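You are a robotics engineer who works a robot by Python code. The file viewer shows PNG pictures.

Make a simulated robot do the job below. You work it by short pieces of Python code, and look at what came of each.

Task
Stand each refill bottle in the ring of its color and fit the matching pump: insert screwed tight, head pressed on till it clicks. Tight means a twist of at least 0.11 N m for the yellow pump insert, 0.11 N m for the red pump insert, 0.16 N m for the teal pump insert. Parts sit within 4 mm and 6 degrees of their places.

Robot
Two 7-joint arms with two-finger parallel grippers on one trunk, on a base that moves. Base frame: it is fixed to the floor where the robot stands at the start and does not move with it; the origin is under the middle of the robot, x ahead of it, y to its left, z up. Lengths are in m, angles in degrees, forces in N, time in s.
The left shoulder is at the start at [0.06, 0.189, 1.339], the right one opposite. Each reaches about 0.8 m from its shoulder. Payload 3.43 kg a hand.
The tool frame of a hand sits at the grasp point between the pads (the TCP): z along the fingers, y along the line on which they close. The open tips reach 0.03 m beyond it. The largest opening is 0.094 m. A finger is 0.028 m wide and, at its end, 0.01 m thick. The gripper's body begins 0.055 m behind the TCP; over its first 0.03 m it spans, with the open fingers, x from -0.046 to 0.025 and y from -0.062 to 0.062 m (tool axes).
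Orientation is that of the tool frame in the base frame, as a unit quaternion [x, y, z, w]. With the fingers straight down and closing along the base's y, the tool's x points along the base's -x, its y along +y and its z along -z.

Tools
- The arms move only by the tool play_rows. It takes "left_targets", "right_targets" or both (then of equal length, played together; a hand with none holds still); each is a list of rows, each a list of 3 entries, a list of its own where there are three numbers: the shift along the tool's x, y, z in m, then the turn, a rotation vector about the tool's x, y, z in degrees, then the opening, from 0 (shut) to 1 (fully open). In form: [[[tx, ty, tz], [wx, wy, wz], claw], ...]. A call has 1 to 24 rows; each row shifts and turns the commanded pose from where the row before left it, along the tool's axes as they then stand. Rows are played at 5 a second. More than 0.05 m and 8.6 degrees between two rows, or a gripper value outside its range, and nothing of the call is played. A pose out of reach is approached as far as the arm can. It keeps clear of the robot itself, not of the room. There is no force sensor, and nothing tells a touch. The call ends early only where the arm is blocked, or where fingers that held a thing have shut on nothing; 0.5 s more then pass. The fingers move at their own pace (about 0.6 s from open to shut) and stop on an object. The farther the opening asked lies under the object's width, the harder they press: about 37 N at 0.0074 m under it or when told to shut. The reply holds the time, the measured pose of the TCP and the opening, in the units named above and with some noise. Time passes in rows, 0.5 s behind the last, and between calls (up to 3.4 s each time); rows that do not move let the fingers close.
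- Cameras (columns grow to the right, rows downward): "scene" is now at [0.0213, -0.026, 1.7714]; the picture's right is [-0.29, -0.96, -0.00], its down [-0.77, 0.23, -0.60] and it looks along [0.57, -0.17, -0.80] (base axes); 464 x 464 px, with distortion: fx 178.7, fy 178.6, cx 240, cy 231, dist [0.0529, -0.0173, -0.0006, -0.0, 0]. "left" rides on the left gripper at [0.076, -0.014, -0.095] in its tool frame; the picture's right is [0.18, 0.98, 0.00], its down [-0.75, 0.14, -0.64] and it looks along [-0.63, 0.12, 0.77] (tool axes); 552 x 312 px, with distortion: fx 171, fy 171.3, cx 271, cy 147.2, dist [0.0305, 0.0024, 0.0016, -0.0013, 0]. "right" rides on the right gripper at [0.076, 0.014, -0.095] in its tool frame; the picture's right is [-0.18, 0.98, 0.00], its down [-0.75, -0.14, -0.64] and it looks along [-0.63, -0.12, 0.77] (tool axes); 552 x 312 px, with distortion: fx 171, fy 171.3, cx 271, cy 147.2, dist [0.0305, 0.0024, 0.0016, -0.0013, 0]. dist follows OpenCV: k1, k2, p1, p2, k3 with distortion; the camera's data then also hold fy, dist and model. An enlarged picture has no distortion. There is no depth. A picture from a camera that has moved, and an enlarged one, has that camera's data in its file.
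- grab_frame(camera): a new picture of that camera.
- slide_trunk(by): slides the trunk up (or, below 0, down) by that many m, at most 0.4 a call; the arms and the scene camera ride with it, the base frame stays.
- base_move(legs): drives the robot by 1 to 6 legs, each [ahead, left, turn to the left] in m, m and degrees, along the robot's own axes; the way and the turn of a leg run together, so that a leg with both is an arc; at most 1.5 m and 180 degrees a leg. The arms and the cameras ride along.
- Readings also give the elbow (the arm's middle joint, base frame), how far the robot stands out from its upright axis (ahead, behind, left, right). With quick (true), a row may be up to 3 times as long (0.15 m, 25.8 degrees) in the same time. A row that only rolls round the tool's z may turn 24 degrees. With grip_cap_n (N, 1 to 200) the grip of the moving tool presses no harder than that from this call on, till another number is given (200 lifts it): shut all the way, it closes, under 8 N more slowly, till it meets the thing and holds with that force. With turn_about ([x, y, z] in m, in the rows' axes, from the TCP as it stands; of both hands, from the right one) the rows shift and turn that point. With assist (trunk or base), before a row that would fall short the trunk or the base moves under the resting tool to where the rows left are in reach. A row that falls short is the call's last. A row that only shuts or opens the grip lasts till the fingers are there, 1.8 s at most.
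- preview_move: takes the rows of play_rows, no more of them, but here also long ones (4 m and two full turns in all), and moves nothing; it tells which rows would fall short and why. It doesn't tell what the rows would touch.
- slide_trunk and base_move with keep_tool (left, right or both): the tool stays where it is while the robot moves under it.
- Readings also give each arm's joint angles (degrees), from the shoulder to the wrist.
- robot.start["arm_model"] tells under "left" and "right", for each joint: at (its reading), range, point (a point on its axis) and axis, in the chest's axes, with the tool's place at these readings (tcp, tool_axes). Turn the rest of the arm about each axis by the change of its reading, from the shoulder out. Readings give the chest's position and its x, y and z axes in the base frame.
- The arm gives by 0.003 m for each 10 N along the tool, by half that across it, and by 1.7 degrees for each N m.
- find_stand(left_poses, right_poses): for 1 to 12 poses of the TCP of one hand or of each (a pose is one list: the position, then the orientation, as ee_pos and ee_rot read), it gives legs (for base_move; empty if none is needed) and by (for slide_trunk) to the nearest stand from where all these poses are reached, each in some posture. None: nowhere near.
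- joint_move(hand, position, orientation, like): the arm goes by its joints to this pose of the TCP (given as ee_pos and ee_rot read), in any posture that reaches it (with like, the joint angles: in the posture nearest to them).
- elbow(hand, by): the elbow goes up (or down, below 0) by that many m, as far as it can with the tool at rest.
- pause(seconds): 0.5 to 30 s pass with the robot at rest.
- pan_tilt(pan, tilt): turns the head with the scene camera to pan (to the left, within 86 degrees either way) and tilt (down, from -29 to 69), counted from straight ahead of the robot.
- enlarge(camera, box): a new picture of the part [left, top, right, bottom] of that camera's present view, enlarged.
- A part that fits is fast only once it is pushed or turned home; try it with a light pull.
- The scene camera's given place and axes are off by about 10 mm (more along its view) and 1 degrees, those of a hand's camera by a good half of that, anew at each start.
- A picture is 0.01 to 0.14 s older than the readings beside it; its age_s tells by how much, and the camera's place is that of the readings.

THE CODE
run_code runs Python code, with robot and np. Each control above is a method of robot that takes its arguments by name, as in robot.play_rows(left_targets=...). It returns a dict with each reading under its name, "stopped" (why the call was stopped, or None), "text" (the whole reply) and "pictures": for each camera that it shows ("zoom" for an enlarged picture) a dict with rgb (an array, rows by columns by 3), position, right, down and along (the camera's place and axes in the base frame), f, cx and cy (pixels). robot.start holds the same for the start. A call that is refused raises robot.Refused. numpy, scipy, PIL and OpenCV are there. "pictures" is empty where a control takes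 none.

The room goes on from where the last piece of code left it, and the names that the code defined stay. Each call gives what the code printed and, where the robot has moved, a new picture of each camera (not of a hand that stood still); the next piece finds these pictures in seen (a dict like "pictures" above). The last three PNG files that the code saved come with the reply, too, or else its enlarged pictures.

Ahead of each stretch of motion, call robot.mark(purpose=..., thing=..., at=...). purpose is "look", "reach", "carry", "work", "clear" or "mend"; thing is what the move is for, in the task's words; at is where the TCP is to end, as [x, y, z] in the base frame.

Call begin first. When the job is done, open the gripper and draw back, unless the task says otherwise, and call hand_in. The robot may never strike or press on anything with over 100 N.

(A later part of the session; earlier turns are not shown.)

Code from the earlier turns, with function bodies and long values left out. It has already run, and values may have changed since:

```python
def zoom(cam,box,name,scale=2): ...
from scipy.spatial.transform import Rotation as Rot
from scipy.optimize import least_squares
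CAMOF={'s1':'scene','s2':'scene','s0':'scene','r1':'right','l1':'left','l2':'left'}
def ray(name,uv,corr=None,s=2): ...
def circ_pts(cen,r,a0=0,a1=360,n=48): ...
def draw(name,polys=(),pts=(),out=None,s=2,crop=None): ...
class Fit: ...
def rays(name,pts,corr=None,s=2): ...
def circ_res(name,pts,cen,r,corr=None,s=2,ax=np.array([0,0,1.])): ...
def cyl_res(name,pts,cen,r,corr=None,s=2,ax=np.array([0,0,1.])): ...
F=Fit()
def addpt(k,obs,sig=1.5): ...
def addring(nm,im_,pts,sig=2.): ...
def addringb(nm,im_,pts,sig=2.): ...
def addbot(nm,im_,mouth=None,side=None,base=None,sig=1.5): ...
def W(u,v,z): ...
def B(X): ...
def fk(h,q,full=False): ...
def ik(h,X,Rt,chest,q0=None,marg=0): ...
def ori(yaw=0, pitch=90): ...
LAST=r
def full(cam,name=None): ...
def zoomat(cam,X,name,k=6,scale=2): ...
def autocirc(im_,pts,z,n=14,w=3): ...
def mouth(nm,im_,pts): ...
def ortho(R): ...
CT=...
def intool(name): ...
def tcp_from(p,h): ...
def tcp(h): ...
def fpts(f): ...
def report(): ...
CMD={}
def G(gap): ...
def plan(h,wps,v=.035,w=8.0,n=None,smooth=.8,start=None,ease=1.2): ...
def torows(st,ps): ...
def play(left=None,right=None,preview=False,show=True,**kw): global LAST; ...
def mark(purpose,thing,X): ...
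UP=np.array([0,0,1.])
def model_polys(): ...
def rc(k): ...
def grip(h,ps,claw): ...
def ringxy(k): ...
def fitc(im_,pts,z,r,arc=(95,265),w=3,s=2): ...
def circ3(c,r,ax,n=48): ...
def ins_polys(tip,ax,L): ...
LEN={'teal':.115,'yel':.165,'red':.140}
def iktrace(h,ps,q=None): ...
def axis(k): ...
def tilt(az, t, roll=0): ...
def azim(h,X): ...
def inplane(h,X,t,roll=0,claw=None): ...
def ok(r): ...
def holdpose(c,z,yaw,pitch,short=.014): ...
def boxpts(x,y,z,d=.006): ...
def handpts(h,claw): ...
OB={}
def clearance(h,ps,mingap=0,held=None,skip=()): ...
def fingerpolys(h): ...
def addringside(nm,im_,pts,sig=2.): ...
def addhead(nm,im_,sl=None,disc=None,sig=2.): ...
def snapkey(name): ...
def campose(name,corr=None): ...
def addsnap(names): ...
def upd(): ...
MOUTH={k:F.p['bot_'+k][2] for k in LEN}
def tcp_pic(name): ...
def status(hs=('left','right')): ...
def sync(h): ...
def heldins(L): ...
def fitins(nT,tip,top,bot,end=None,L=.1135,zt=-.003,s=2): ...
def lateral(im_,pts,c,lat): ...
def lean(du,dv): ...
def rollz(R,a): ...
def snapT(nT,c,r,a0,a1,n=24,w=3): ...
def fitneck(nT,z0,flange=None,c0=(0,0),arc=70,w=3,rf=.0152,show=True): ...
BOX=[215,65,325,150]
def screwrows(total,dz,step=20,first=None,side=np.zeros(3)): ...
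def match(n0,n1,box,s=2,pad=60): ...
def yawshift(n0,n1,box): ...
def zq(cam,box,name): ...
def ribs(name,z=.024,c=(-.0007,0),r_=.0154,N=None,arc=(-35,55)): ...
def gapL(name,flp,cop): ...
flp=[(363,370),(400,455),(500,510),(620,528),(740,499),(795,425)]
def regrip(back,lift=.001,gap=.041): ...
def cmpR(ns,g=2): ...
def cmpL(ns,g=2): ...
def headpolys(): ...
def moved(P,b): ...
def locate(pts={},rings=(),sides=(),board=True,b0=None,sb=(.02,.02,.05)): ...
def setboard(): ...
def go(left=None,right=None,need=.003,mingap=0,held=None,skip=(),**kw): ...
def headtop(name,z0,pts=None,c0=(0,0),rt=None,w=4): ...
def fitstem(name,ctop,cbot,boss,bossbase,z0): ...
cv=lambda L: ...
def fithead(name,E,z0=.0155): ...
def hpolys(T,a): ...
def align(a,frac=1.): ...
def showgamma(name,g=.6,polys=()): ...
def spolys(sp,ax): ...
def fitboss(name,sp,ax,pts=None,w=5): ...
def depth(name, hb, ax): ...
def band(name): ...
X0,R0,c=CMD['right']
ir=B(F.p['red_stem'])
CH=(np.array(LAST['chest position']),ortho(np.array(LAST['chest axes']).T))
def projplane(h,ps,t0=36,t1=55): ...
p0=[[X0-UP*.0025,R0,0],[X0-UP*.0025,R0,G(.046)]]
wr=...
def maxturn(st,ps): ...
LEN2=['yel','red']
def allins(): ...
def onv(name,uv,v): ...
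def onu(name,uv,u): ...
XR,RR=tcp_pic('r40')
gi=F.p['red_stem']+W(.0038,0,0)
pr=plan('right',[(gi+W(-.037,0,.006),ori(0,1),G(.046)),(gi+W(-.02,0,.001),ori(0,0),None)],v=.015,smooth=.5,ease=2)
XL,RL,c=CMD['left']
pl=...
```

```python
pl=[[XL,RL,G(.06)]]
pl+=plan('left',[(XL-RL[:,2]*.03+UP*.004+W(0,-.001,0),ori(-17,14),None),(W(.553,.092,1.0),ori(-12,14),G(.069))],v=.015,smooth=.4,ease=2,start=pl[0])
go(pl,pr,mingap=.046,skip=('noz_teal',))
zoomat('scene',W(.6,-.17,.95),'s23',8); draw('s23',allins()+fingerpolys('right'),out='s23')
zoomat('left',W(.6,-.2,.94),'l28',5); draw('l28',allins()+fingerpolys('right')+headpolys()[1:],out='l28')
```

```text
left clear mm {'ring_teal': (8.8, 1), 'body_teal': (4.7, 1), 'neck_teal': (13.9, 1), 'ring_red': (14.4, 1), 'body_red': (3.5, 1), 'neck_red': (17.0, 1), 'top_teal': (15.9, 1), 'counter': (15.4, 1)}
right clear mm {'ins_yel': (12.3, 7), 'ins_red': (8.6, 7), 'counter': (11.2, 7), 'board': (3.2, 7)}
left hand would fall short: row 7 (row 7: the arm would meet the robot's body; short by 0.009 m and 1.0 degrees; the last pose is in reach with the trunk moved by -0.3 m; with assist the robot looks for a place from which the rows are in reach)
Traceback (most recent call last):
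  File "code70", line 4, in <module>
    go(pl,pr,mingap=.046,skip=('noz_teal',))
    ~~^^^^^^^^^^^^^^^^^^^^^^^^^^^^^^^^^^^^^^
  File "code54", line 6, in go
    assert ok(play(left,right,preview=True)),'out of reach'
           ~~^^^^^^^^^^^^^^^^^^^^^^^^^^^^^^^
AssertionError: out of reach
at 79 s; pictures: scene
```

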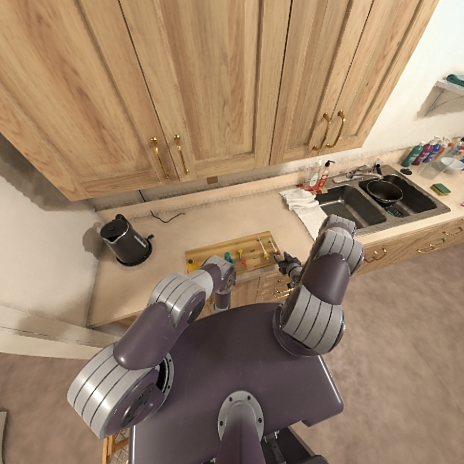

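```python
pl=[[XL,RL,G(.06)]]
pl+=plan('left',[(XL-RL[:,2]*.03+UP*.002+W(0,-.001,0),ori(-18,18),None),(W(.555,.093,1.003),ori(-14,28),G(.069))],v=.015,smooth=.4,ease=2,start=pl[0])
go(pl,pr,mingap=.046,skip=('noz_teal',))
zoomat('scene',W(.6,-.17,.95),'s23',8); draw('s23',allins()+fingerpolys('right'),out='s23')
zoomat('left',W(.6,-.15,.94),'l28',4); draw('l28',allins()+fingerpolys('right')+headpolys()[1:],out='l28')
zoom('left',[190,40,400,200],'l29');CAMOF['l29']='left'
```

```text
left clear mm {'ring_teal': (8.8, 1), 'body_teal': (4.6, 2), 'neck_teal': (13.9, 2), 'ring_red': (14.4, 1), 'body_red': (3.5, 1), 'neck_red': (17.0, 1), 'top_teal': (15.9, 2), 'counter': (15.4, 1)}
right clear mm {'ins_yel': (12.3, 7), 'ins_red': (8.6, 7), 'counter': (11.2, 7), 'board': (3.2, 7)}
every row is in reach
t 80.8 chest [0.227, 0.0653, 1.3919]
left cmd [0.555 0.093 1.003] cam-cmd [ 0.8 -0.1 -2.4] ee-cmd [ 0.2  0.9 -0.2] deg [ 0.2  -0.37  0.24] [ 0.19 -0.13  0.26] gap 0.0689 q [-55.7, 69.4, 38.3, 89.6, 38.2, -75.5, 11.8]
right cmd [ 0.5803 -0.2079  0.9418] cam-cmd [0.1 0.9 0.7] ee-cmd [-2.2  0.3 -0.5] deg [ 0.16 -0.16 -0.16] [ 0.18 -0.05 -0.02] gap 0.0463 q [50.8, 108.1, 22.5, 64.2, -52.2, -99.3, -11.5]
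s23 1435.8 -23.7 16.1 (464, 464, 3)
l28 696.5 1043.6 576.2 (315, 552, 3)
l29 339.4 229.4 210.3 (315, 552, 3)
at 81 s; pictures: scene, right, left, s23.png, l28.png, l29.png
```

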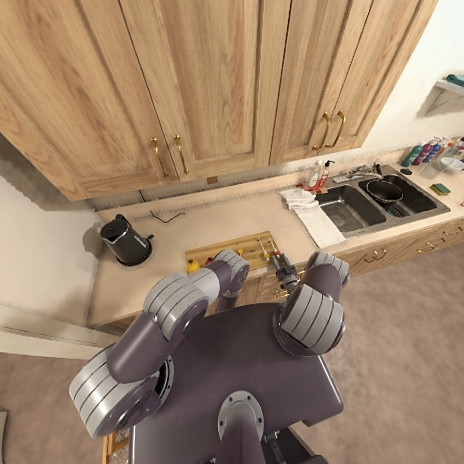

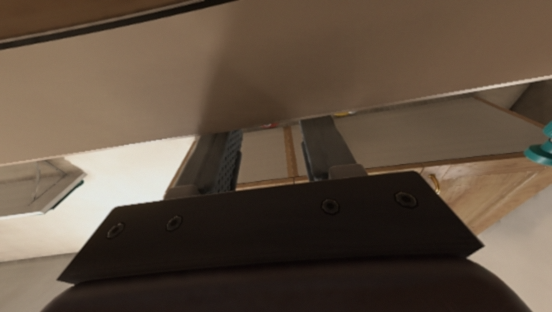

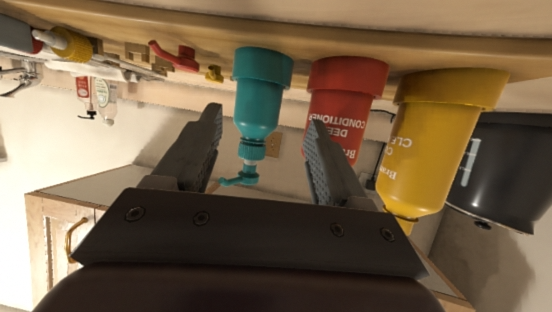

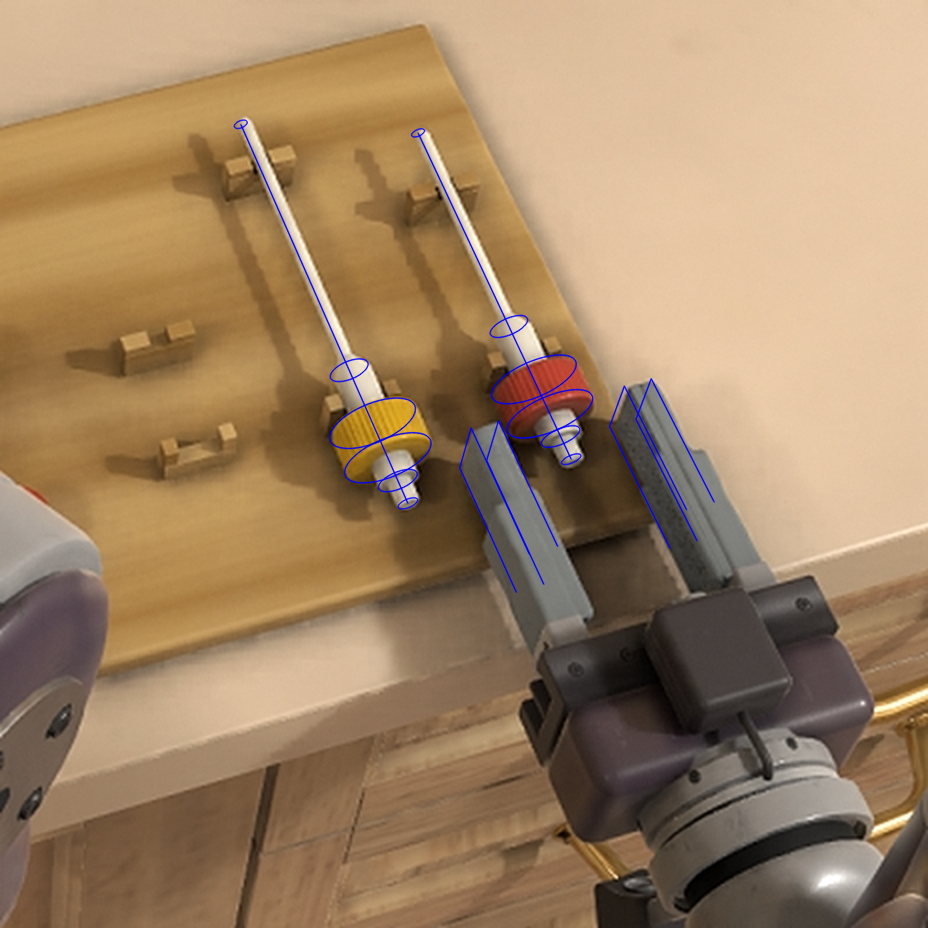

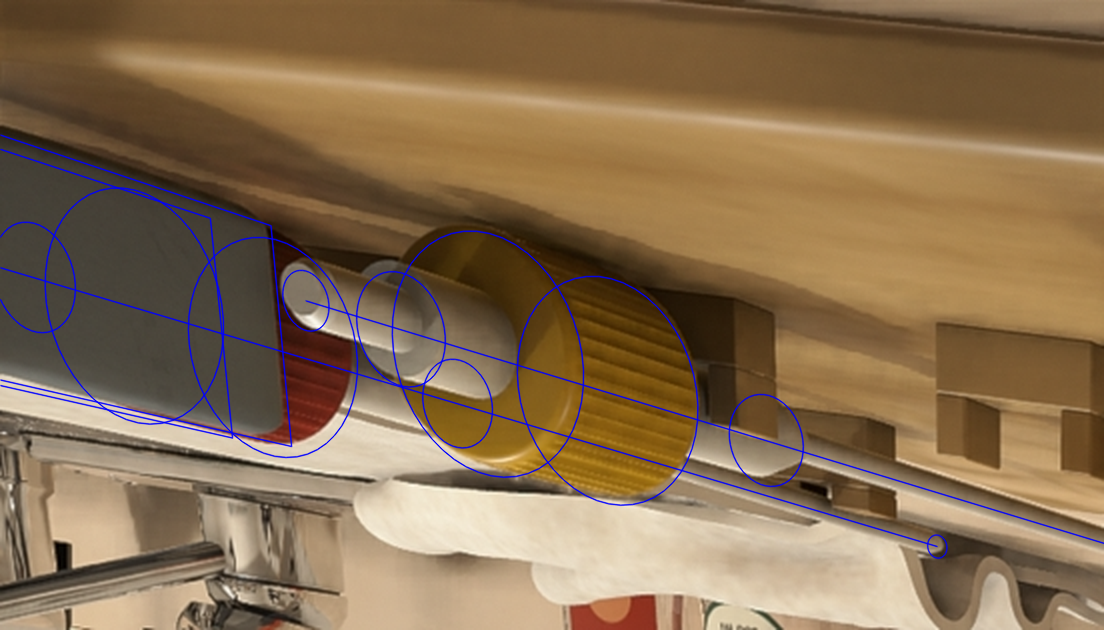

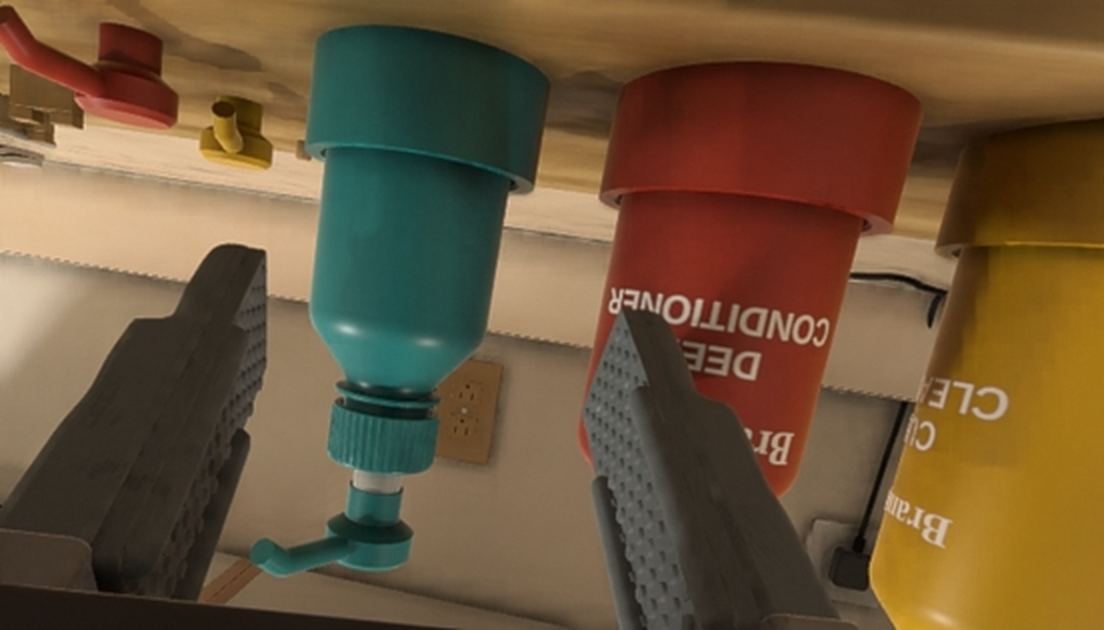

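```python
zoom('left',[205,135,297,190],'l30');CAMOF['l30']='left'
X0,R0,c=CMD['right']
go(None,grip('right',plan('right',[(X0+W(.0207,-.0005,-.0013),None,G(.042))],v=.01,n=4),0),mingap=.042,need=0,skip=('counter',),grip_cap_n=20)
assert .028<LAST['right_finger_gap']<.032
OB.pop('ins_red'); X0,R0,c=CMD['right']
mr=ringxy('red')+UP*MOUTH['red']
mark('carry','red pump insert',mr+UP*.022)
go(None,plan('right',[(X0+W(-.002,0,.02),ori(0,2),None),(X0+W(-.004,0,.05),ori(0,8),None)],v=.02,ease=1.5),mingap=.03,skip=('counter',))
zoom('right',[190,30,365,150],'r41');CAMOF['r41']='right'
```

```text
l30 982.2 389.6 70.0 (315, 552, 3)
right clear mm {'ins_yel': (9.7, 4), 'ins_red': (3.5, 4), 'counter': (-1.0, 4), 'board': (1.9, 4)}
Traceback (most recent call last):
  File "code72", line 4, in <module>
    go(None,grip('right',plan('right',[(X0+W(.0207,-.0005,-.0013),None,G(.042))],v=.01,n=4),0),mingap=.042,need=0,skip=('counter',),grip_cap_n=20)
    ~~^^^^^^^^^^^^^^^^^^^^^^^^^^^^^^^^^^^^^^^^^^^^^^^^^^^^^^^^^^^^^^^^^^^^^^^^^^^^^^^^^^^^^^^^^^^^^^^^^^^^^^^^^^^^^^^^^^^^^^^^^^^^^^^^^^^^^^^^^^^^
  File "code54", line 5, in go
    assert clearance(h,ps,mingap,held if h=='right' else None,skip)>need,'too close'
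           ^^^^^^^^^^^^^^^^^^^^^^^^^^^^^^^^^^^^^^^^^^^^^^^^^^^^^^^^^^^^^
AssertionError: too close
at 81 s; pictures: l30.png
```

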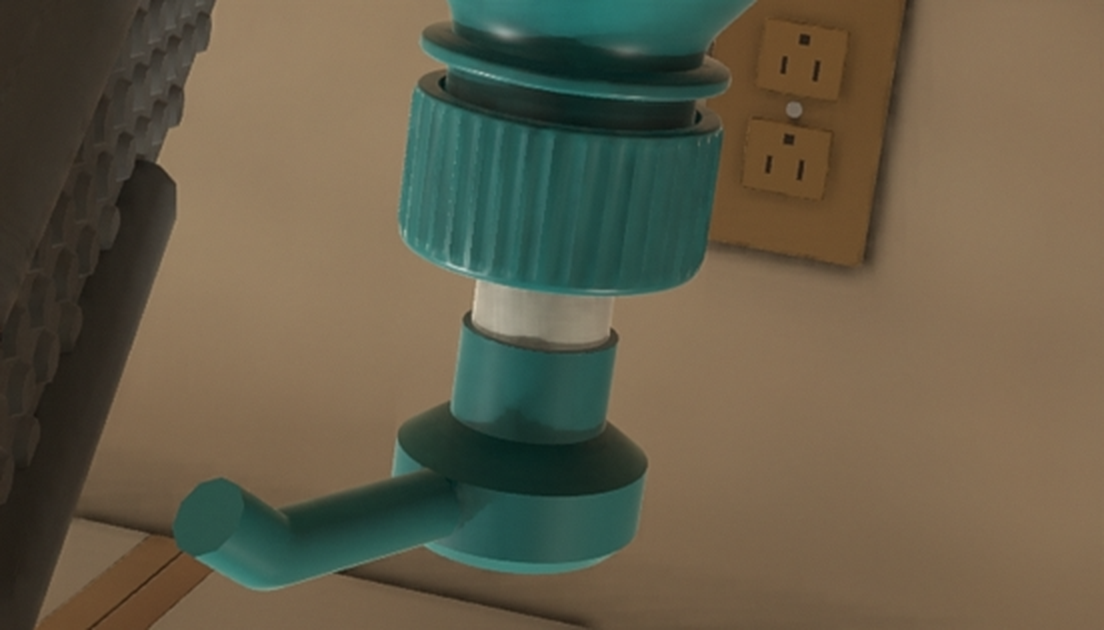

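```python
def handpts(h,claw):
    g=claw*.047; P=[]
    for s in(1,-1):
        for x,y,z in(((-.014,.014),(g,g+.01),(.008,.03)),((-.014,.014),(g,g+.016),(-.06,.008))): P.append(boxpts(x,y,z,.005)*[1,s,1])
    P+=[boxpts((-.021,.021),(-.056,.056),(-.064,-.055),.009),boxpts((-.025,.025),(-.056,.056),(-.1,-.064),.01),boxpts((-.046,0),(-.016,.016),(-.092,-.055),.008),boxpts((-.035,.035),(-.035,.035),(-.125,-.1),.012)]; c=CT[h][0]
    P.append(boxpts((c[0]-.016,c[0]+.024),(c[1]-.02,c[1]+.02),(c[2]-.03,c[2]+.02),.012)); P.append(boxpts((-.04,.04),(-.04,.04),(-.25,-.125),.02))
    return np.concatenate(P)
X0,R0,c=CMD['right']
go(None,grip('right',plan('right',[(X0+W(.0205,-.0005,-.0013),None,G(.042))],v=.01,n=4),0),mingap=.042,need=.001,grip_cap_n=20)
assert .028<LAST['right_finger_gap']<.032
OB.pop('ins_red'); X0,R0,c=CMD['right']
mr=ringxy('red')+UP*MOUTH['red']
mark('carry','red pump insert',mr+UP*.022)
go(None,plan('right',[(X0+W(-.002,0,.02),ori(0,2),None),(X0+W(-.004,0,.055),ori(0,8),None)],v=.02,ease=1.5),mingap=.03,need=.001)
zoom('right',[190,30,365,150],'r41');CAMOF['r41']='right'
```

```text
right clear mm {'ins_yel': (9.8, 4), 'ins_red': (3.5, 4), 'counter': (2.9, 4), 'board': (1.9, 4)}
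every row is in reach
t 83.1 chest [0.2273, 0.0651, 1.3919]
right cmd [ 0.6008 -0.2084  0.9405] cam-cmd [-1.8  0.7  1.6] ee-cmd [-2.  -1.   2.4] deg [ 0.01 -0.16 -0.05] [ 0.11 -0.14 -0.08] gap 0.0298 q [47.0, 108.4, 21.3, 62.8, -48.1, -98.5, -9.2]
right clear mm {'ins_yel': (15.3, 1), 'counter': (5.4, 1), 'board': (4.0, 1)}
every row is in reach
t 84.3 chest [0.2272, 0.0651, 1.3919]
right cmd [ 0.5968 -0.2084  0.9955] cam-cmd [-1.5  1.1 -1.2] ee-cmd [-0.4  0.9 -0.5] deg [-0.16 -0.17 -0.06] [0.03 0.03 0.11] gap 0.0298 q [47.3, 89.2, 28.4, 82.0, -47.5, -95.4, -14.6]
r41 454.0 258.7 307.0 (315, 552, 3)
at 84 s; pictures: scene, right, r41.png
```

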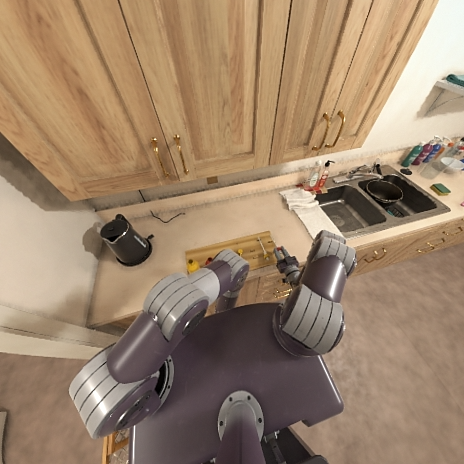

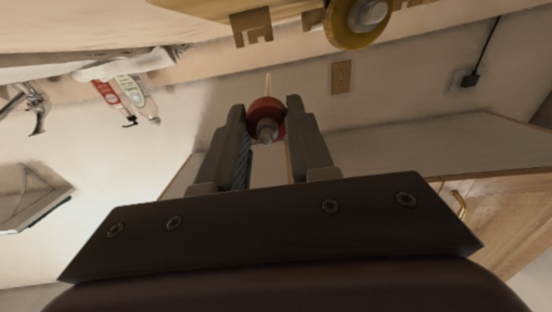

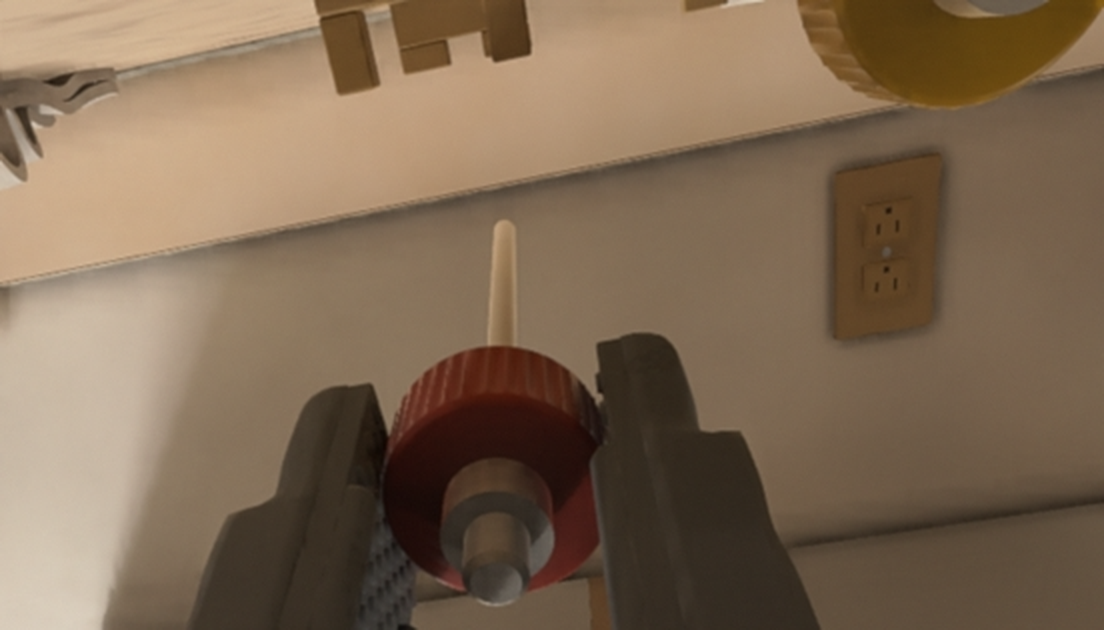

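```python
nT=intool('r41')
T,a=fitins(nT,(494,583),[(384,485),(495,394),(548,584),(430,413),(560,413)],[(497,346),(440,363),(555,362)],(505,226),L=.139,zt=-.002)
dB=CH[1]@np.array([-.018,.08,0]); dB[2]=0
cl=clearance('left',[[CMD['left'][0]+dB*f,*CMD['left'][1:]] for f in np.linspace(.05,1,20)])
cr=clearance('right',[[CMD['right'][0]+dB*f,*CMD['right'][1:]] for f in np.linspace(.05,1,20)],.03,heldins(.138))
assert min(cl,cr)>.004
b0=np.array(LAST['robot x, y, heading'])
LAST=robot.base_move(legs=[[-.018,.08,0]]); print(LAST['stopped'],LAST['robot x, y, heading'],LAST['time_s'])
b1=np.array(LAST['robot x, y, heading']); Rz=Rot.from_euler('z',b1[2]-b0[2],degrees=True).as_matrix()
for h in CMD: CMD[h][0]=Rz@(CMD[h][0]-[*b0[:2],0])+[*b1[:2],0]; CMD[h][1]=Rz@CMD[h][1]
CH=(np.array(LAST['chest position']),ortho(np.array(LAST['chest axes']).T)); status()
zoom('left',[130,30,410,190],'l31');CAMOF['l31']='left'; draw('l31',[circ_pts(*rc(k)) for k in LEN]+[circ_pts(mr,.0122)],out='l31')
```

```text
tip [-1.1053 -0.79   -2.7963] tilt deg [-0.5108  0.3701] collar bottom [-1.3906 -0.5833 29.2017] r 0.015662940272849812 res [ 1.   0.8 -1.3 -0.5  2.2 -1.2 -1.9  2.3  0.8  1.3 -0.8  0.8  0.4 -0.1]
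left clear mm {'body_red': (6.4, 4), 'neck_red': (19.9, 4), 'noz_teal': (11.1, 1)}
right clear mm {'ins_yel': (19.0, 9)}
None [0.2452, 0.1472, -23.4] 86.0
left cmd [0.5403 0.1742 1.003 ] cam-cmd [-0.8  0.7 -1.1] ee-cmd [-1.4  0.7 -0.5] deg [ 0.03 -0.34 -0.18] [ 0.07 -0.36 -0.29] gap 0.0689 q [-55.8, 69.4, 38.2, 89.5, 38.4, -75.4, 11.7]
right cmd [ 0.5836 -0.127   0.9955] cam-cmd [-5.2  0.2 -1.2] ee-cmd [-4.9 -0.2 -0.7] deg [-0.1  -0.23 -0.33] [ 0.07 -0.2  -0.37] gap 0.0298 q [47.4, 89.4, 28.3, 81.7, -47.6, -95.3, -14.4]
l31 339.8 276.9 229.7 (315, 552, 3)
at 86 s; pictures: scene, right, left, l31.png
```

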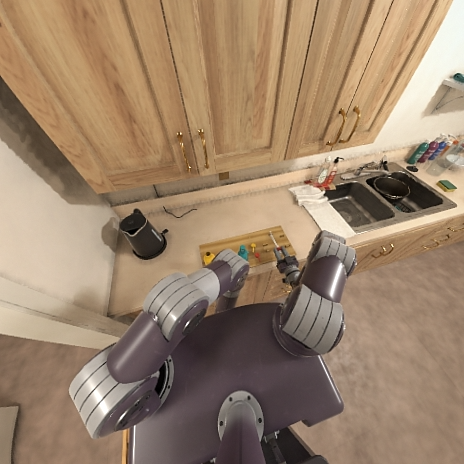

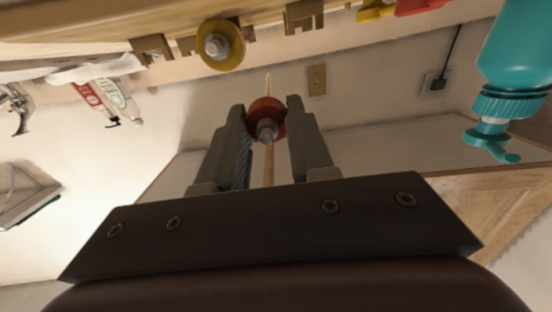

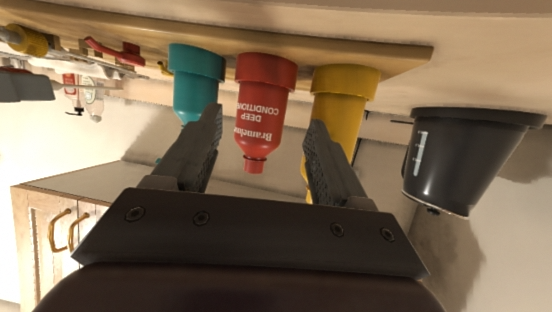

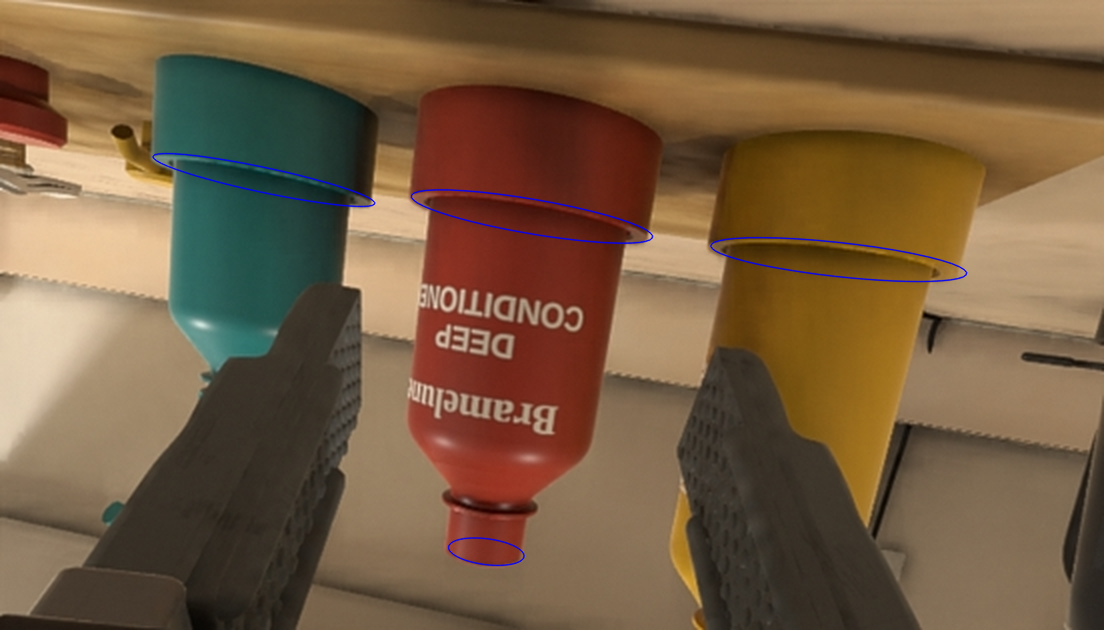

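```python
sync('left');sync('right')
Xh,Rh=holdpose(ringxy('red')+W(.0005,0,0),.997,-15,14,.015)
pl=plan('left',[(Xh-Rh[:,2]*.035-UP*.005,ori(-15,18),None),(Xh,Rh,G(.068))],v=.012,w=4,smooth=.6,ease=2)
wr=[inplane('right',W(.583,-.095,1.06),58,25),inplane('right',W(.592,-.055,1.12),36,52),inplane('right',W(.60,-.02,1.165),22,74),inplane('right',W(.61,.03,1.205),9,96),inplane('right',W(.622,.10,1.22),0,120),(mr+UP*.147,ori(138),None)]
pr=projplane('right',plan('right',wr,v=.028,w=8.0,smooth=.6,ease=2)); print(len(pr),maxturn(CMD['right'],pr))
assert len(pr)<=24 and maxturn(CMD['right'],pr)<8.6
go(pl,pr,mingap=.03,held=heldins(.138))
zoom('right',[190,30,365,150],'r42');CAMOF['r42']='right'
zoom('left',[130,40,410,200],'l32');CAMOF['l32']='left'
print(B(LAST['left_elbow']),B(LAST['right_elbow']))
```

```text
25 8.018572631765581
Traceback (most recent call last):
  File "code75", line 7, in <module>
    assert len(pr)<=24 and maxturn(CMD['right'],pr)<8.6
           ^^^^^^^^^^^^^^^^^^^^^^^^^^^^^^^^^^^^^^^^^^^^
AssertionError
at 86 s; pictures: none, as the robot has not moved
```

```python
wr=[inplane('right',W(.583,-.095,1.06),58,20),inplane('right',W(.592,-.055,1.12),36,44),inplane('right',W(.60,-.02,1.165),22,62),inplane('right',W(.61,.03,1.205),9,84),inplane('right',W(.622,.10,1.22),0,108),(mr+UP*.147,ori(124),None)]
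pr=projplane('right',plan('right',wr,v=.028,w=8.1,smooth=.6,ease=2)); print(len(pr),maxturn(CMD['right'],pr))
assert len(pr)<=24 and maxturn(CMD['right'],pr)<8.6
go(pl,pr,mingap=.03,held=heldins(.138))
zoom('right',[190,30,365,150],'r42');CAMOF['r42']='right'
zoom('left',[130,40,410,200],'l32');CAMOF['l32']='left'
print(B(LAST['left_elbow']),B(LAST['right_elbow']))
```

```text
23 8.111607531494606
left clear mm {'body_teal': (12.0, 9), 'body_yel': (4.8, 6), 'neck_yel': (16.3, 6), 'body_red': (4.9, 9), 'neck_red': (18.4, 9)}
right clear mm {'ins_yel': (19.4, 1), 'neck_red': (9.9, 23), 'top_teal': (6.5, 18), 'noz_teal': (13.6, 18)}
every row is in reach
t 90.9 chest [0.2444, 0.1469, 1.3919]
left cmd [0.6157 0.1544 1.0006] cam-cmd [-1.1 -0.7 -0.1] ee-cmd [-0.2 -1.2 -0.1] deg [ 0.07 -0.01  0.27] [-0.15 -0.1   0.11] gap 0.0689 q [-47.5, 80.2, 33.1, 73.9, 32.6, -82.1, 4.0]
right cmd [0.6292 0.1506 1.1995] cam-cmd [-0.5 -0.3  0.5] ee-cmd [-0.9 -1.3  0.2] deg [-0.11  0.31  0.1 ] [-0.08  0.14  0.03] gap 0.0298 q [-15.9, 40.2, 1.9, 102.9, -0.1, 35.1, -108.8]
r42 454.0 258.7 307.0 (315, 552, 3)
l32 339.2 276.9 210.4 (315, 552, 3)
[0.4207 0.2049 1.3233] [0.4504 0.1042 1.6057]
at 91 s; pictures: scene, right, left, r42.png, l32.png
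```

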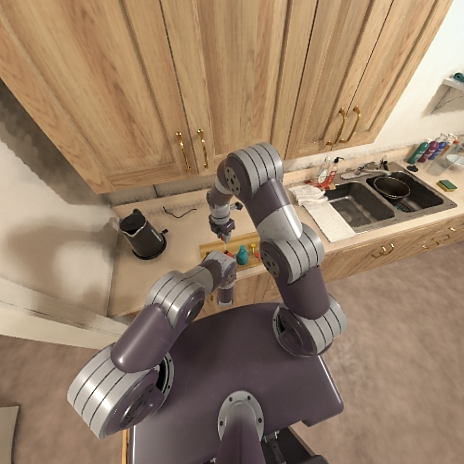

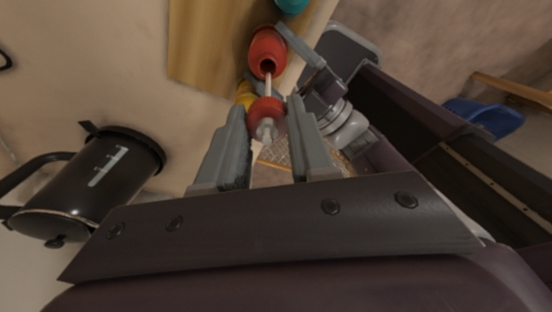

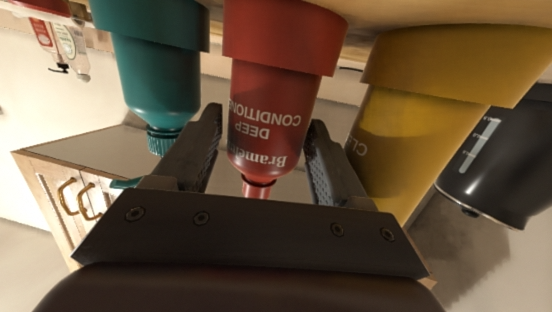

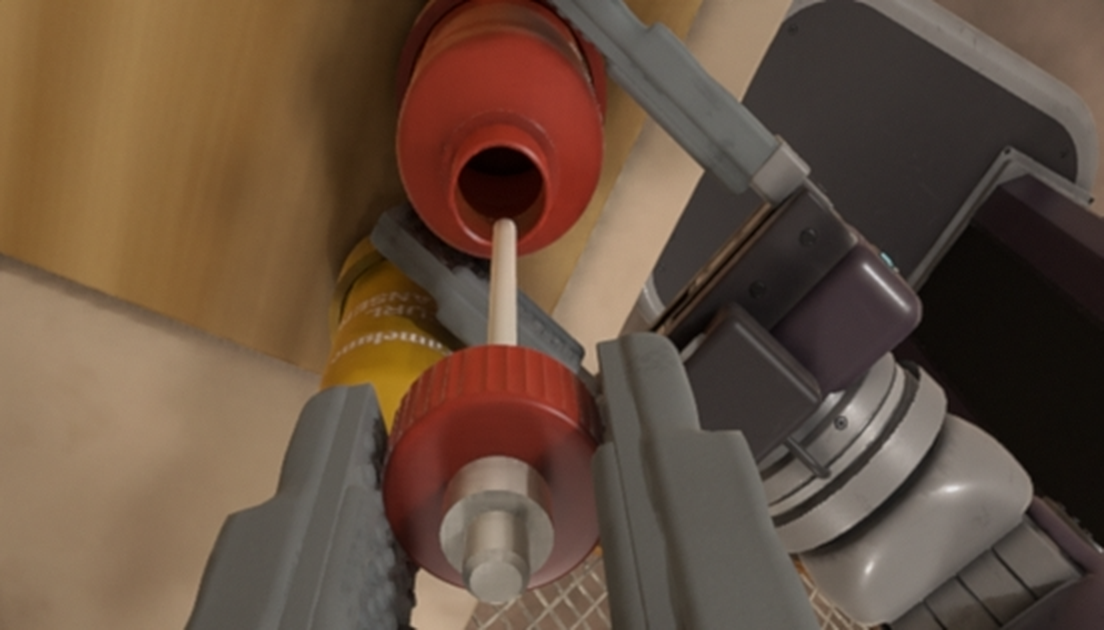

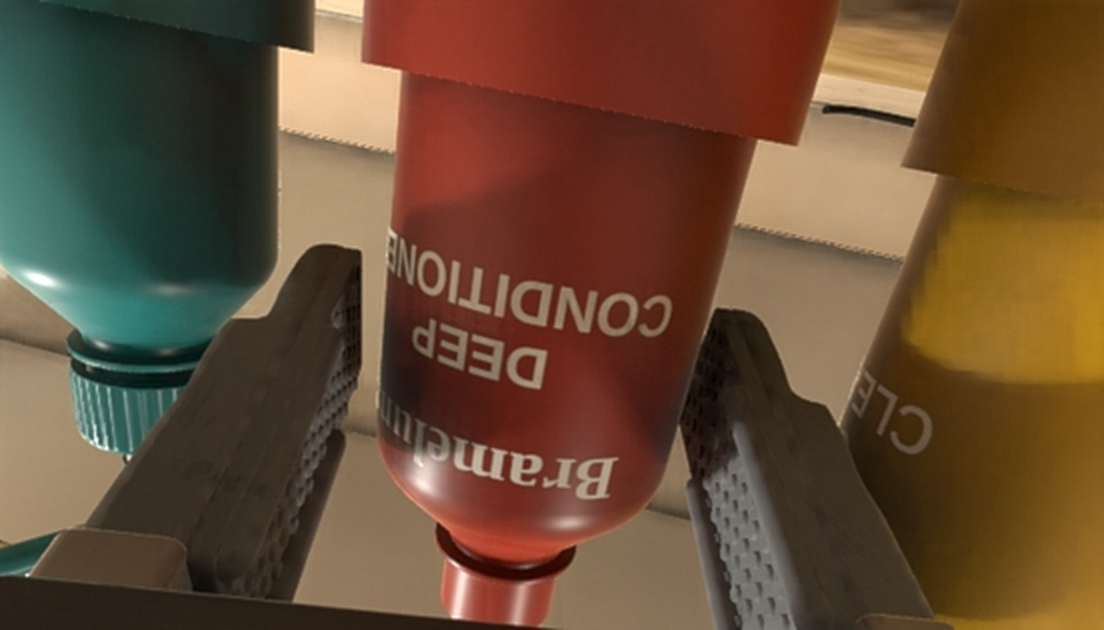

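```python
def leftoff(name,k,pts,z):
    XL,RL=tcp_pic(name); lat=RL[:,1]*[1,1,0]; c0=ringxy(k)+UP*z; o=lateral(name,pts,c0,lat); off=RL.T@(c0+lat*o[0]/1000-XL); print('bottle in left tool mm',off*1000,o); return off
off=leftoff('l32','red',[(399,100),(380,390),(751,165),(690,385)],.997)
nT=intool('r42')
m=least_squares(lambda x:circ_res(nT,[(452,192),(548,192),(500,143),(470,230),(532,230)],[*x[:2],.1473],x[2]),[0,0,.012],x_scale=.01).x; print('mouth in tool',m*1000)
assert abs(off[1])<.0025 and np.hypot(*m[:2])<.005
XL,RL,c=CMD['left']; XL=XL+RL[:,1]*off[1]
pl=[[XL,RL,c],[XL,RL,0]]
mark('reach','red refill bottle',XL); play(pl,None,grip_cap_n=20)
X0,R0,c=CMD['right']; cbT=T+a*.032; Rn=ori(182)
Xn=X0+R0@[m[0],m[1],.1473-.010]-Rn@cbT
mark('carry','red pump insert',mr+UP*.022)
go(None,plan('right',[(X0+(Xn-X0)*[1,1,0]-UP*.01,ori(129),None),(Xn,Rn,None)],v=.018,smooth=.3,ease=2),mingap=.03)
zoom('right',[200,55,340,150],'r43');CAMOF['r43']='right'
nT=intool('r43'); fl=fitneck(nT,cbT[2]+.0268,None,cbT[:2],w=14); fl=fitneck(nT,cbT[2]+.0268,None,fl[:2],w=3)
draw(nT,ins_polys(T,a,.139)[:4]+[circ_pts(fl[:3],fl[3]),circ_pts(fl[:3]-UP*.0165,.0122)])
```

```text
bottle in left tool mm [-0.1757  0.8423 15.415 ] [ 0.06 28.84]
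mouth in tool [ 1.8455 -0.3797 11.5509]
t 91.9 chest [0.2444, 0.1469, 1.3918]
left cmd [0.6159 0.1552 1.0006] cam-cmd [ 0.8 -0.6  0.8] ee-cmd [-0.3 -0.5  1.1] deg [0.09 0.24 0.22] [0.07 0.33 0.15] gap 0.0571 q [-47.2, 80.1, 33.1, 74.0, 32.3, -81.9, 4.0]
right clear mm {'neck_red': (9.8, 10)}
every row is in reach
t 94.3 chest [0.2444, 0.1467, 1.3918]
right cmd [0.632  0.1488 1.0914] cam-cmd [ 1.   0.8 -0.4] ee-cmd [ 0.6  1.1 -0.4] deg [-0.11  0.36 -0.05] [-0.05  0.22  0.02] gap 0.0298 q [-15.5, 53.7, 7.5, 95.6, -0.1, 23.3, -167.0]
r43 570.5 278.8 305.1 (315, 552, 3)
flange in tool mm [-1.8  -1.34 56.04 14.65] res 1.63
flange in tool mm [-1.93 -1.39 56.02 15.05] res 0.92
at 94 s; pictures: scene, right, left, r43.png, r43T_o.png
```

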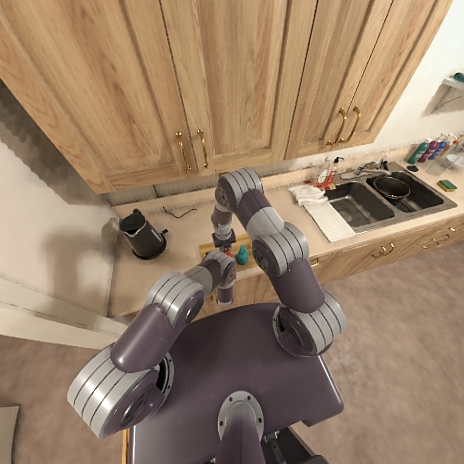

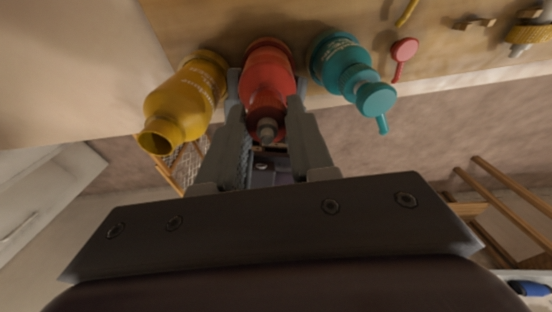

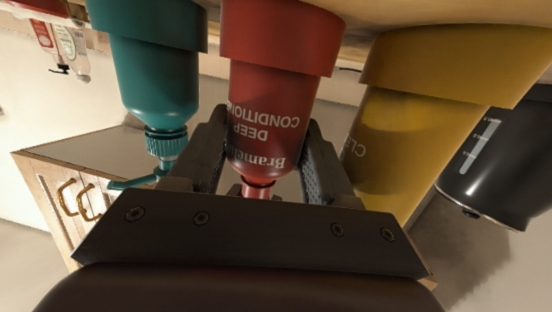

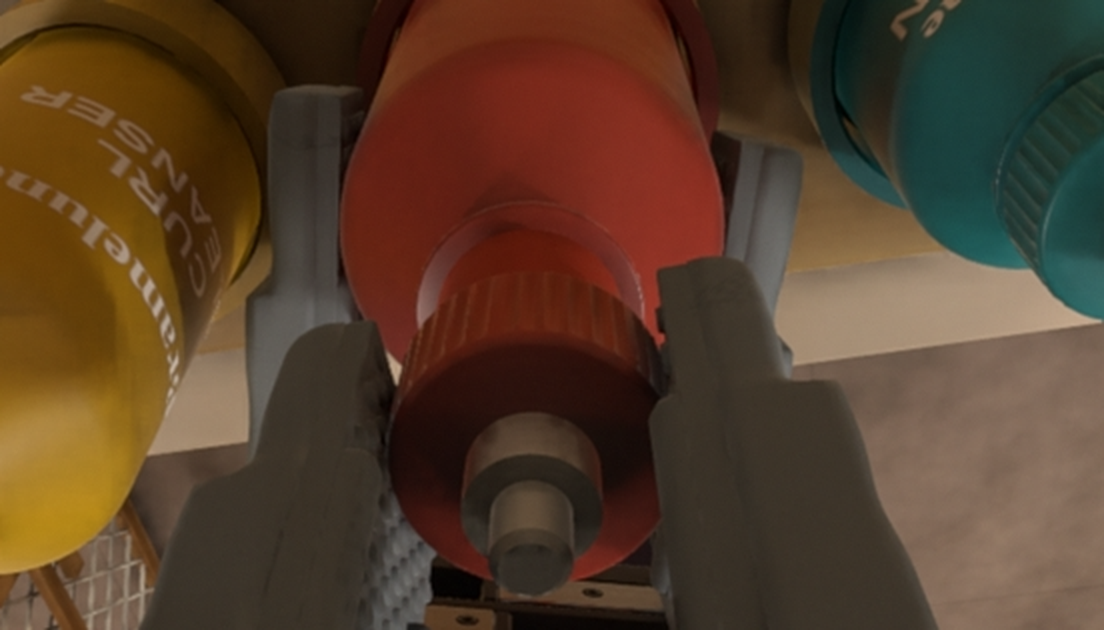

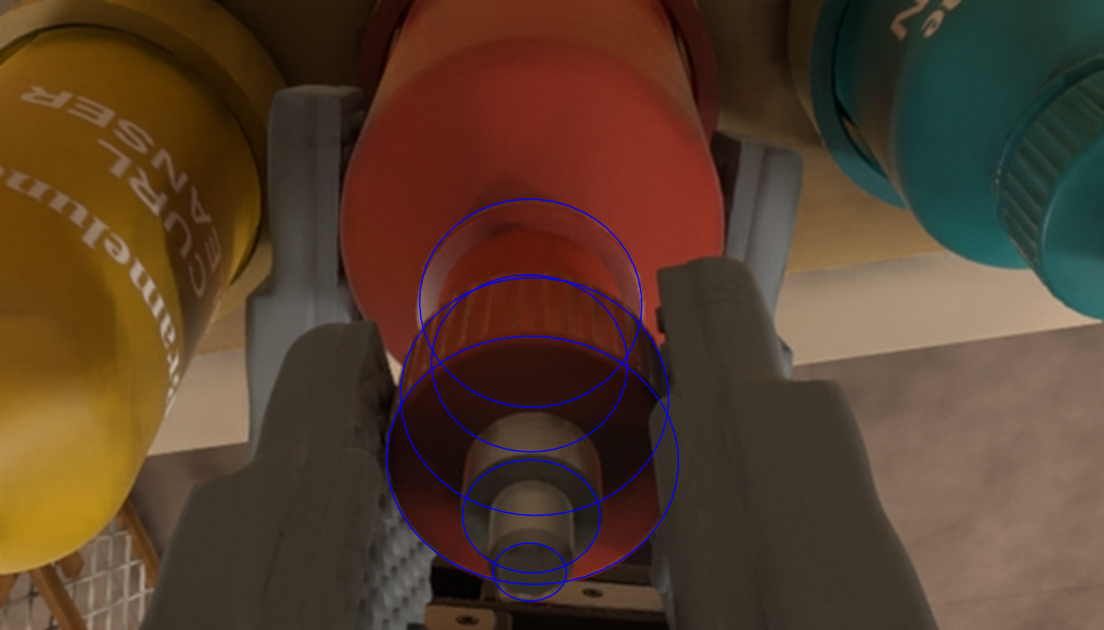

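```python
X0,R0,c=CMD['right']
play(None,plan('right',[(X0+R0@[-.0007,-.0009,.004],None,None),(X0+R0@[-.0005,-.0008,.019],None,None)],v=.006,smooth=.2,ease=1.5))
LB=[210,145,302,197]; LREF=[0,0,184,104]
zoom('right',BOX,'r44');CAMOF['r44']='right'
zoom('left',LB,'l33');CAMOF['l33']='left'
zoom('left',LREF,'lref10');CAMOF['lref10']='left'
zq('left',[200,85,340,165],'lab10')
```

```text
t 95.4 chest [0.2435, 0.1465, 1.393]
right cmd [0.6315 0.1495 1.0724] cam-cmd [0.9 1.3 6.7] ee-cmd [0.6 0.6 6.6] deg [ 0.07  0.35 -0.03] [-0.05  0.22  0.02] gap 0.03 q [-15.6, 55.6, 7.9, 94.2, 0.0, 22.6, -167.1]
r44 637.0 279.4 304.1 (315, 552, 3)
l33 1029.9 365.3 14.7 (315, 552, 3)
lref10 524.5 788.7 438.4 (315, 552, 3)
at 95 s; pictures: scene, right, r44.png, l33.png, lref10.png
```

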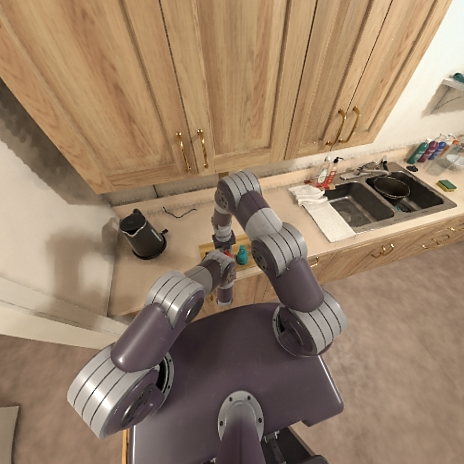

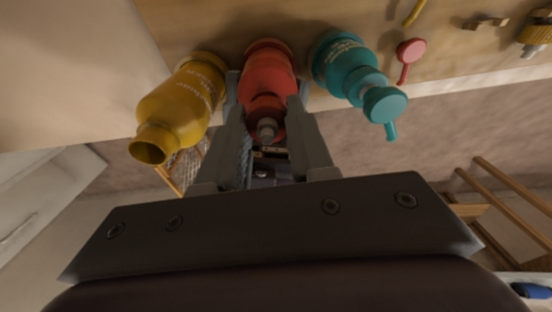

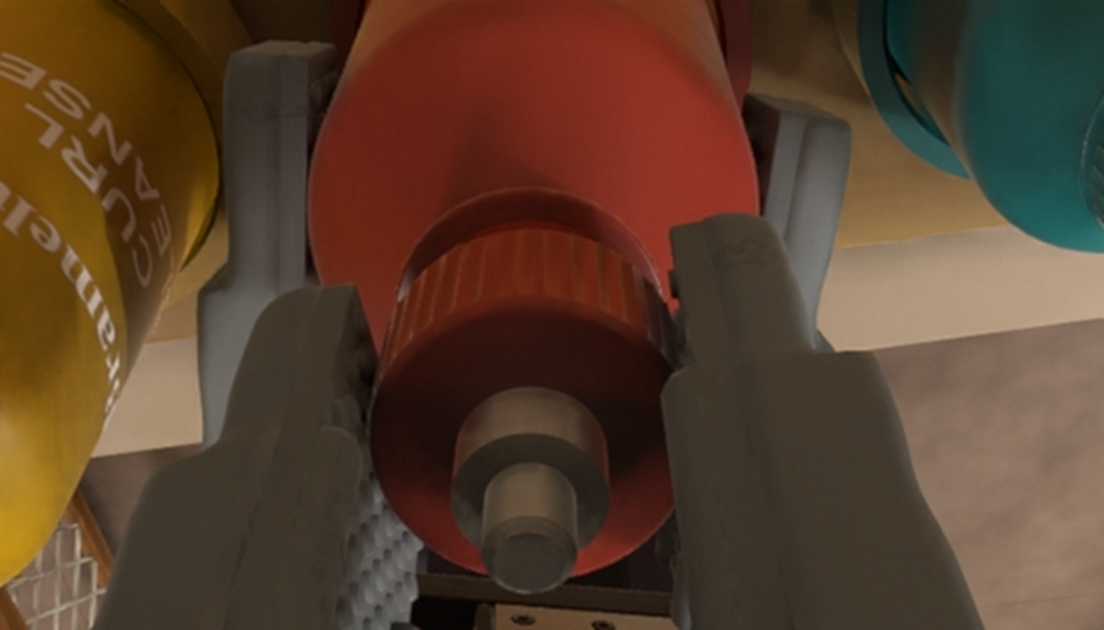

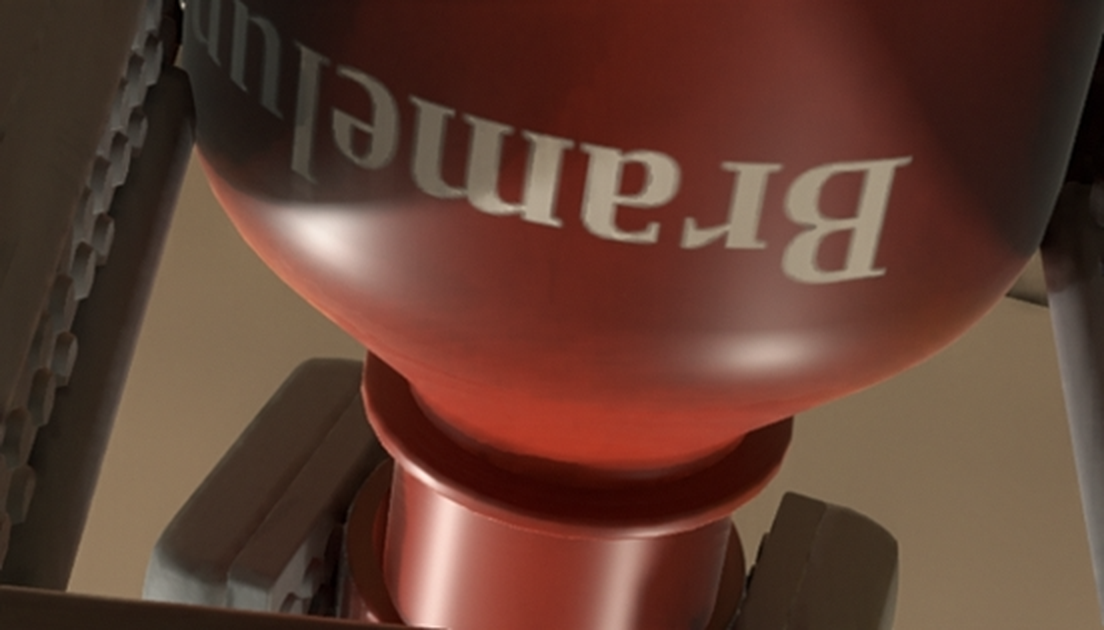

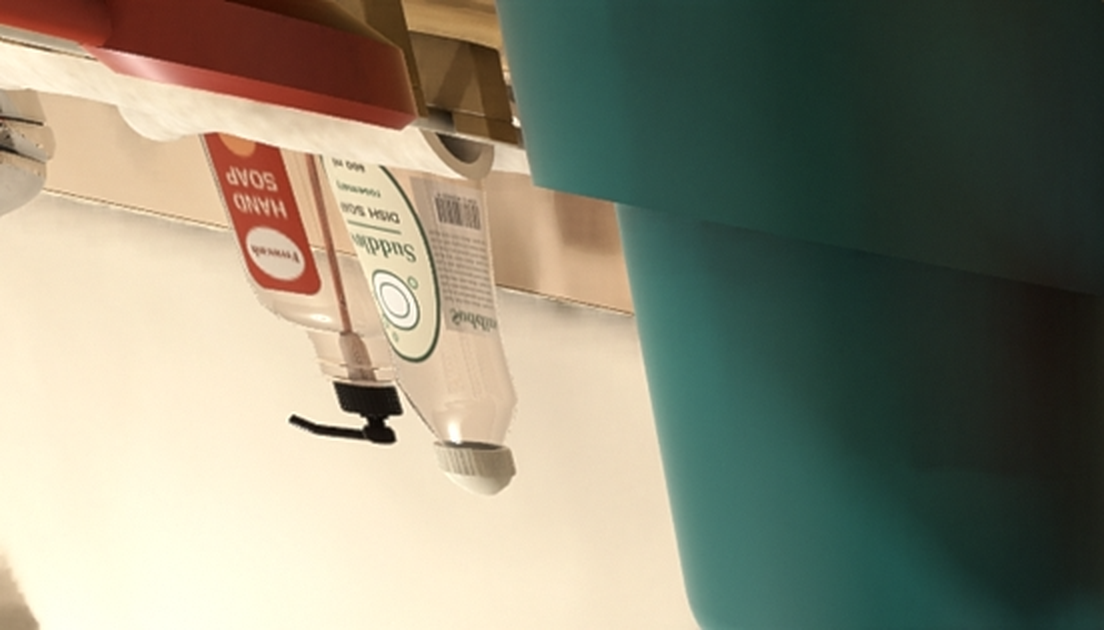

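```python
flL=[(362,395),(395,460),(500,522),(620,539),(730,517),(793,440)]; coL=[(343,535),(360,495),(365,600),(746,575),(738,535),(735,615)]
flR=[(398,292),(420,240),(470,201),(530,187),(590,200),(640,243),(662,295)]; coR=[(530,229),(460,248),(605,249),(415,283),(655,290)]
def relfit(ln,rn,flL,coL,flR,coR,c):
    def f(x):
        d=x[6:9]; return np.r_[circ_res(ln,flL,x[:3],.0151)/2,circ_res(ln,coL,x[:3]+d,.0153)/2,circ_res(rn,flR,x[3:6],.0151),circ_res(rn,coR,x[3:6]+d,.0154),(x[:3]-c)/.001,(x[3:6]-c)/.001]
    s=least_squares(f,[*c,*c,0,0,.012],x_scale=.01); print('collar bottom - flange (u,v,z) mm',B(s.x[6:9])*1000,np.round(s.fun,1)); return s.x[6:9]
d=relfit('l33','r44',flL,coL,flR,coR,mr-UP*.0165)
print('teal, seated:'); relfit('l20','r19',flp,[(380,528),(470,596),(580,621),(355,470),(772,510)],[(402,280),(425,235),(470,201),(537,187),(600,201),(645,238),(668,280)],[(535,225),(460,245),(610,245)],W(.621,.0706,MOUTH['teal']-.0165))
```

```text
collar bottom - flange (u,v,z) mm [ 1.4546 -0.683  14.9307] [ 2.3  1.  -0.1 -0.8  1.1  3.  -0.1 -1.8 -2.  -1.2 -0.6 -2.2  0.4  0.  -0.7  0.7  1.2 -0.6  0.3  1.8 -0.7 -1.1 -0.8 -0.9  0.5  0.4  1.2  1.6  0.7 -0.8]
teal, seated:
collar bottom - flange (u,v,z) mm [-1.8714  0.5385  5.7258] [ 1.7  2.   0.2 -0.6 -0.4  2.5 -1.8  0.3  0.6 -2.4 -2.6 -0.4  0.9  0.5 -0.1  0.8 -0.6 -0.1  0.4 -1.5  0.1  1.9  0.2 -0.5  0.9 -0.5 -0.5]
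at 95 s; pictures: none, as the robot has not moved
```

```python
X0,R0,c=CMD['right']
mark('mend','red pump insert',X0+W(-.003,.001,0))
play(None,[[X0+UP*.006,R0,c],[X0+W(-.001,.0003,.008),R0,c],[X0+W(-.003,.001,.008),R0,c]])
zoom('right',BOX,'r45');CAMOF['r45']='right'
zoom('left',LB,'l34');CAMOF['l34']='left'
```

```text
t 96.3 chest [0.2446, 0.147, 1.3916]
right cmd [0.6285 0.1505 1.0804] cam-cmd [ 1.8  0.7 -0.7] ee-cmd [ 1.5  0.5 -1.1] deg [-0.15  0.09 -0.05] [-0.02  0.11  0.02] gap 0.0301 q [-15.9, 54.8, 8.3, 95.2, -0.4, 21.8, -166.3]
r45 637.0 279.4 304.1 (315, 552, 3)
l34 1029.9 365.3 14.7 (315, 552, 3)
at 96 s; pictures: scene, r45.png, l34.png
```

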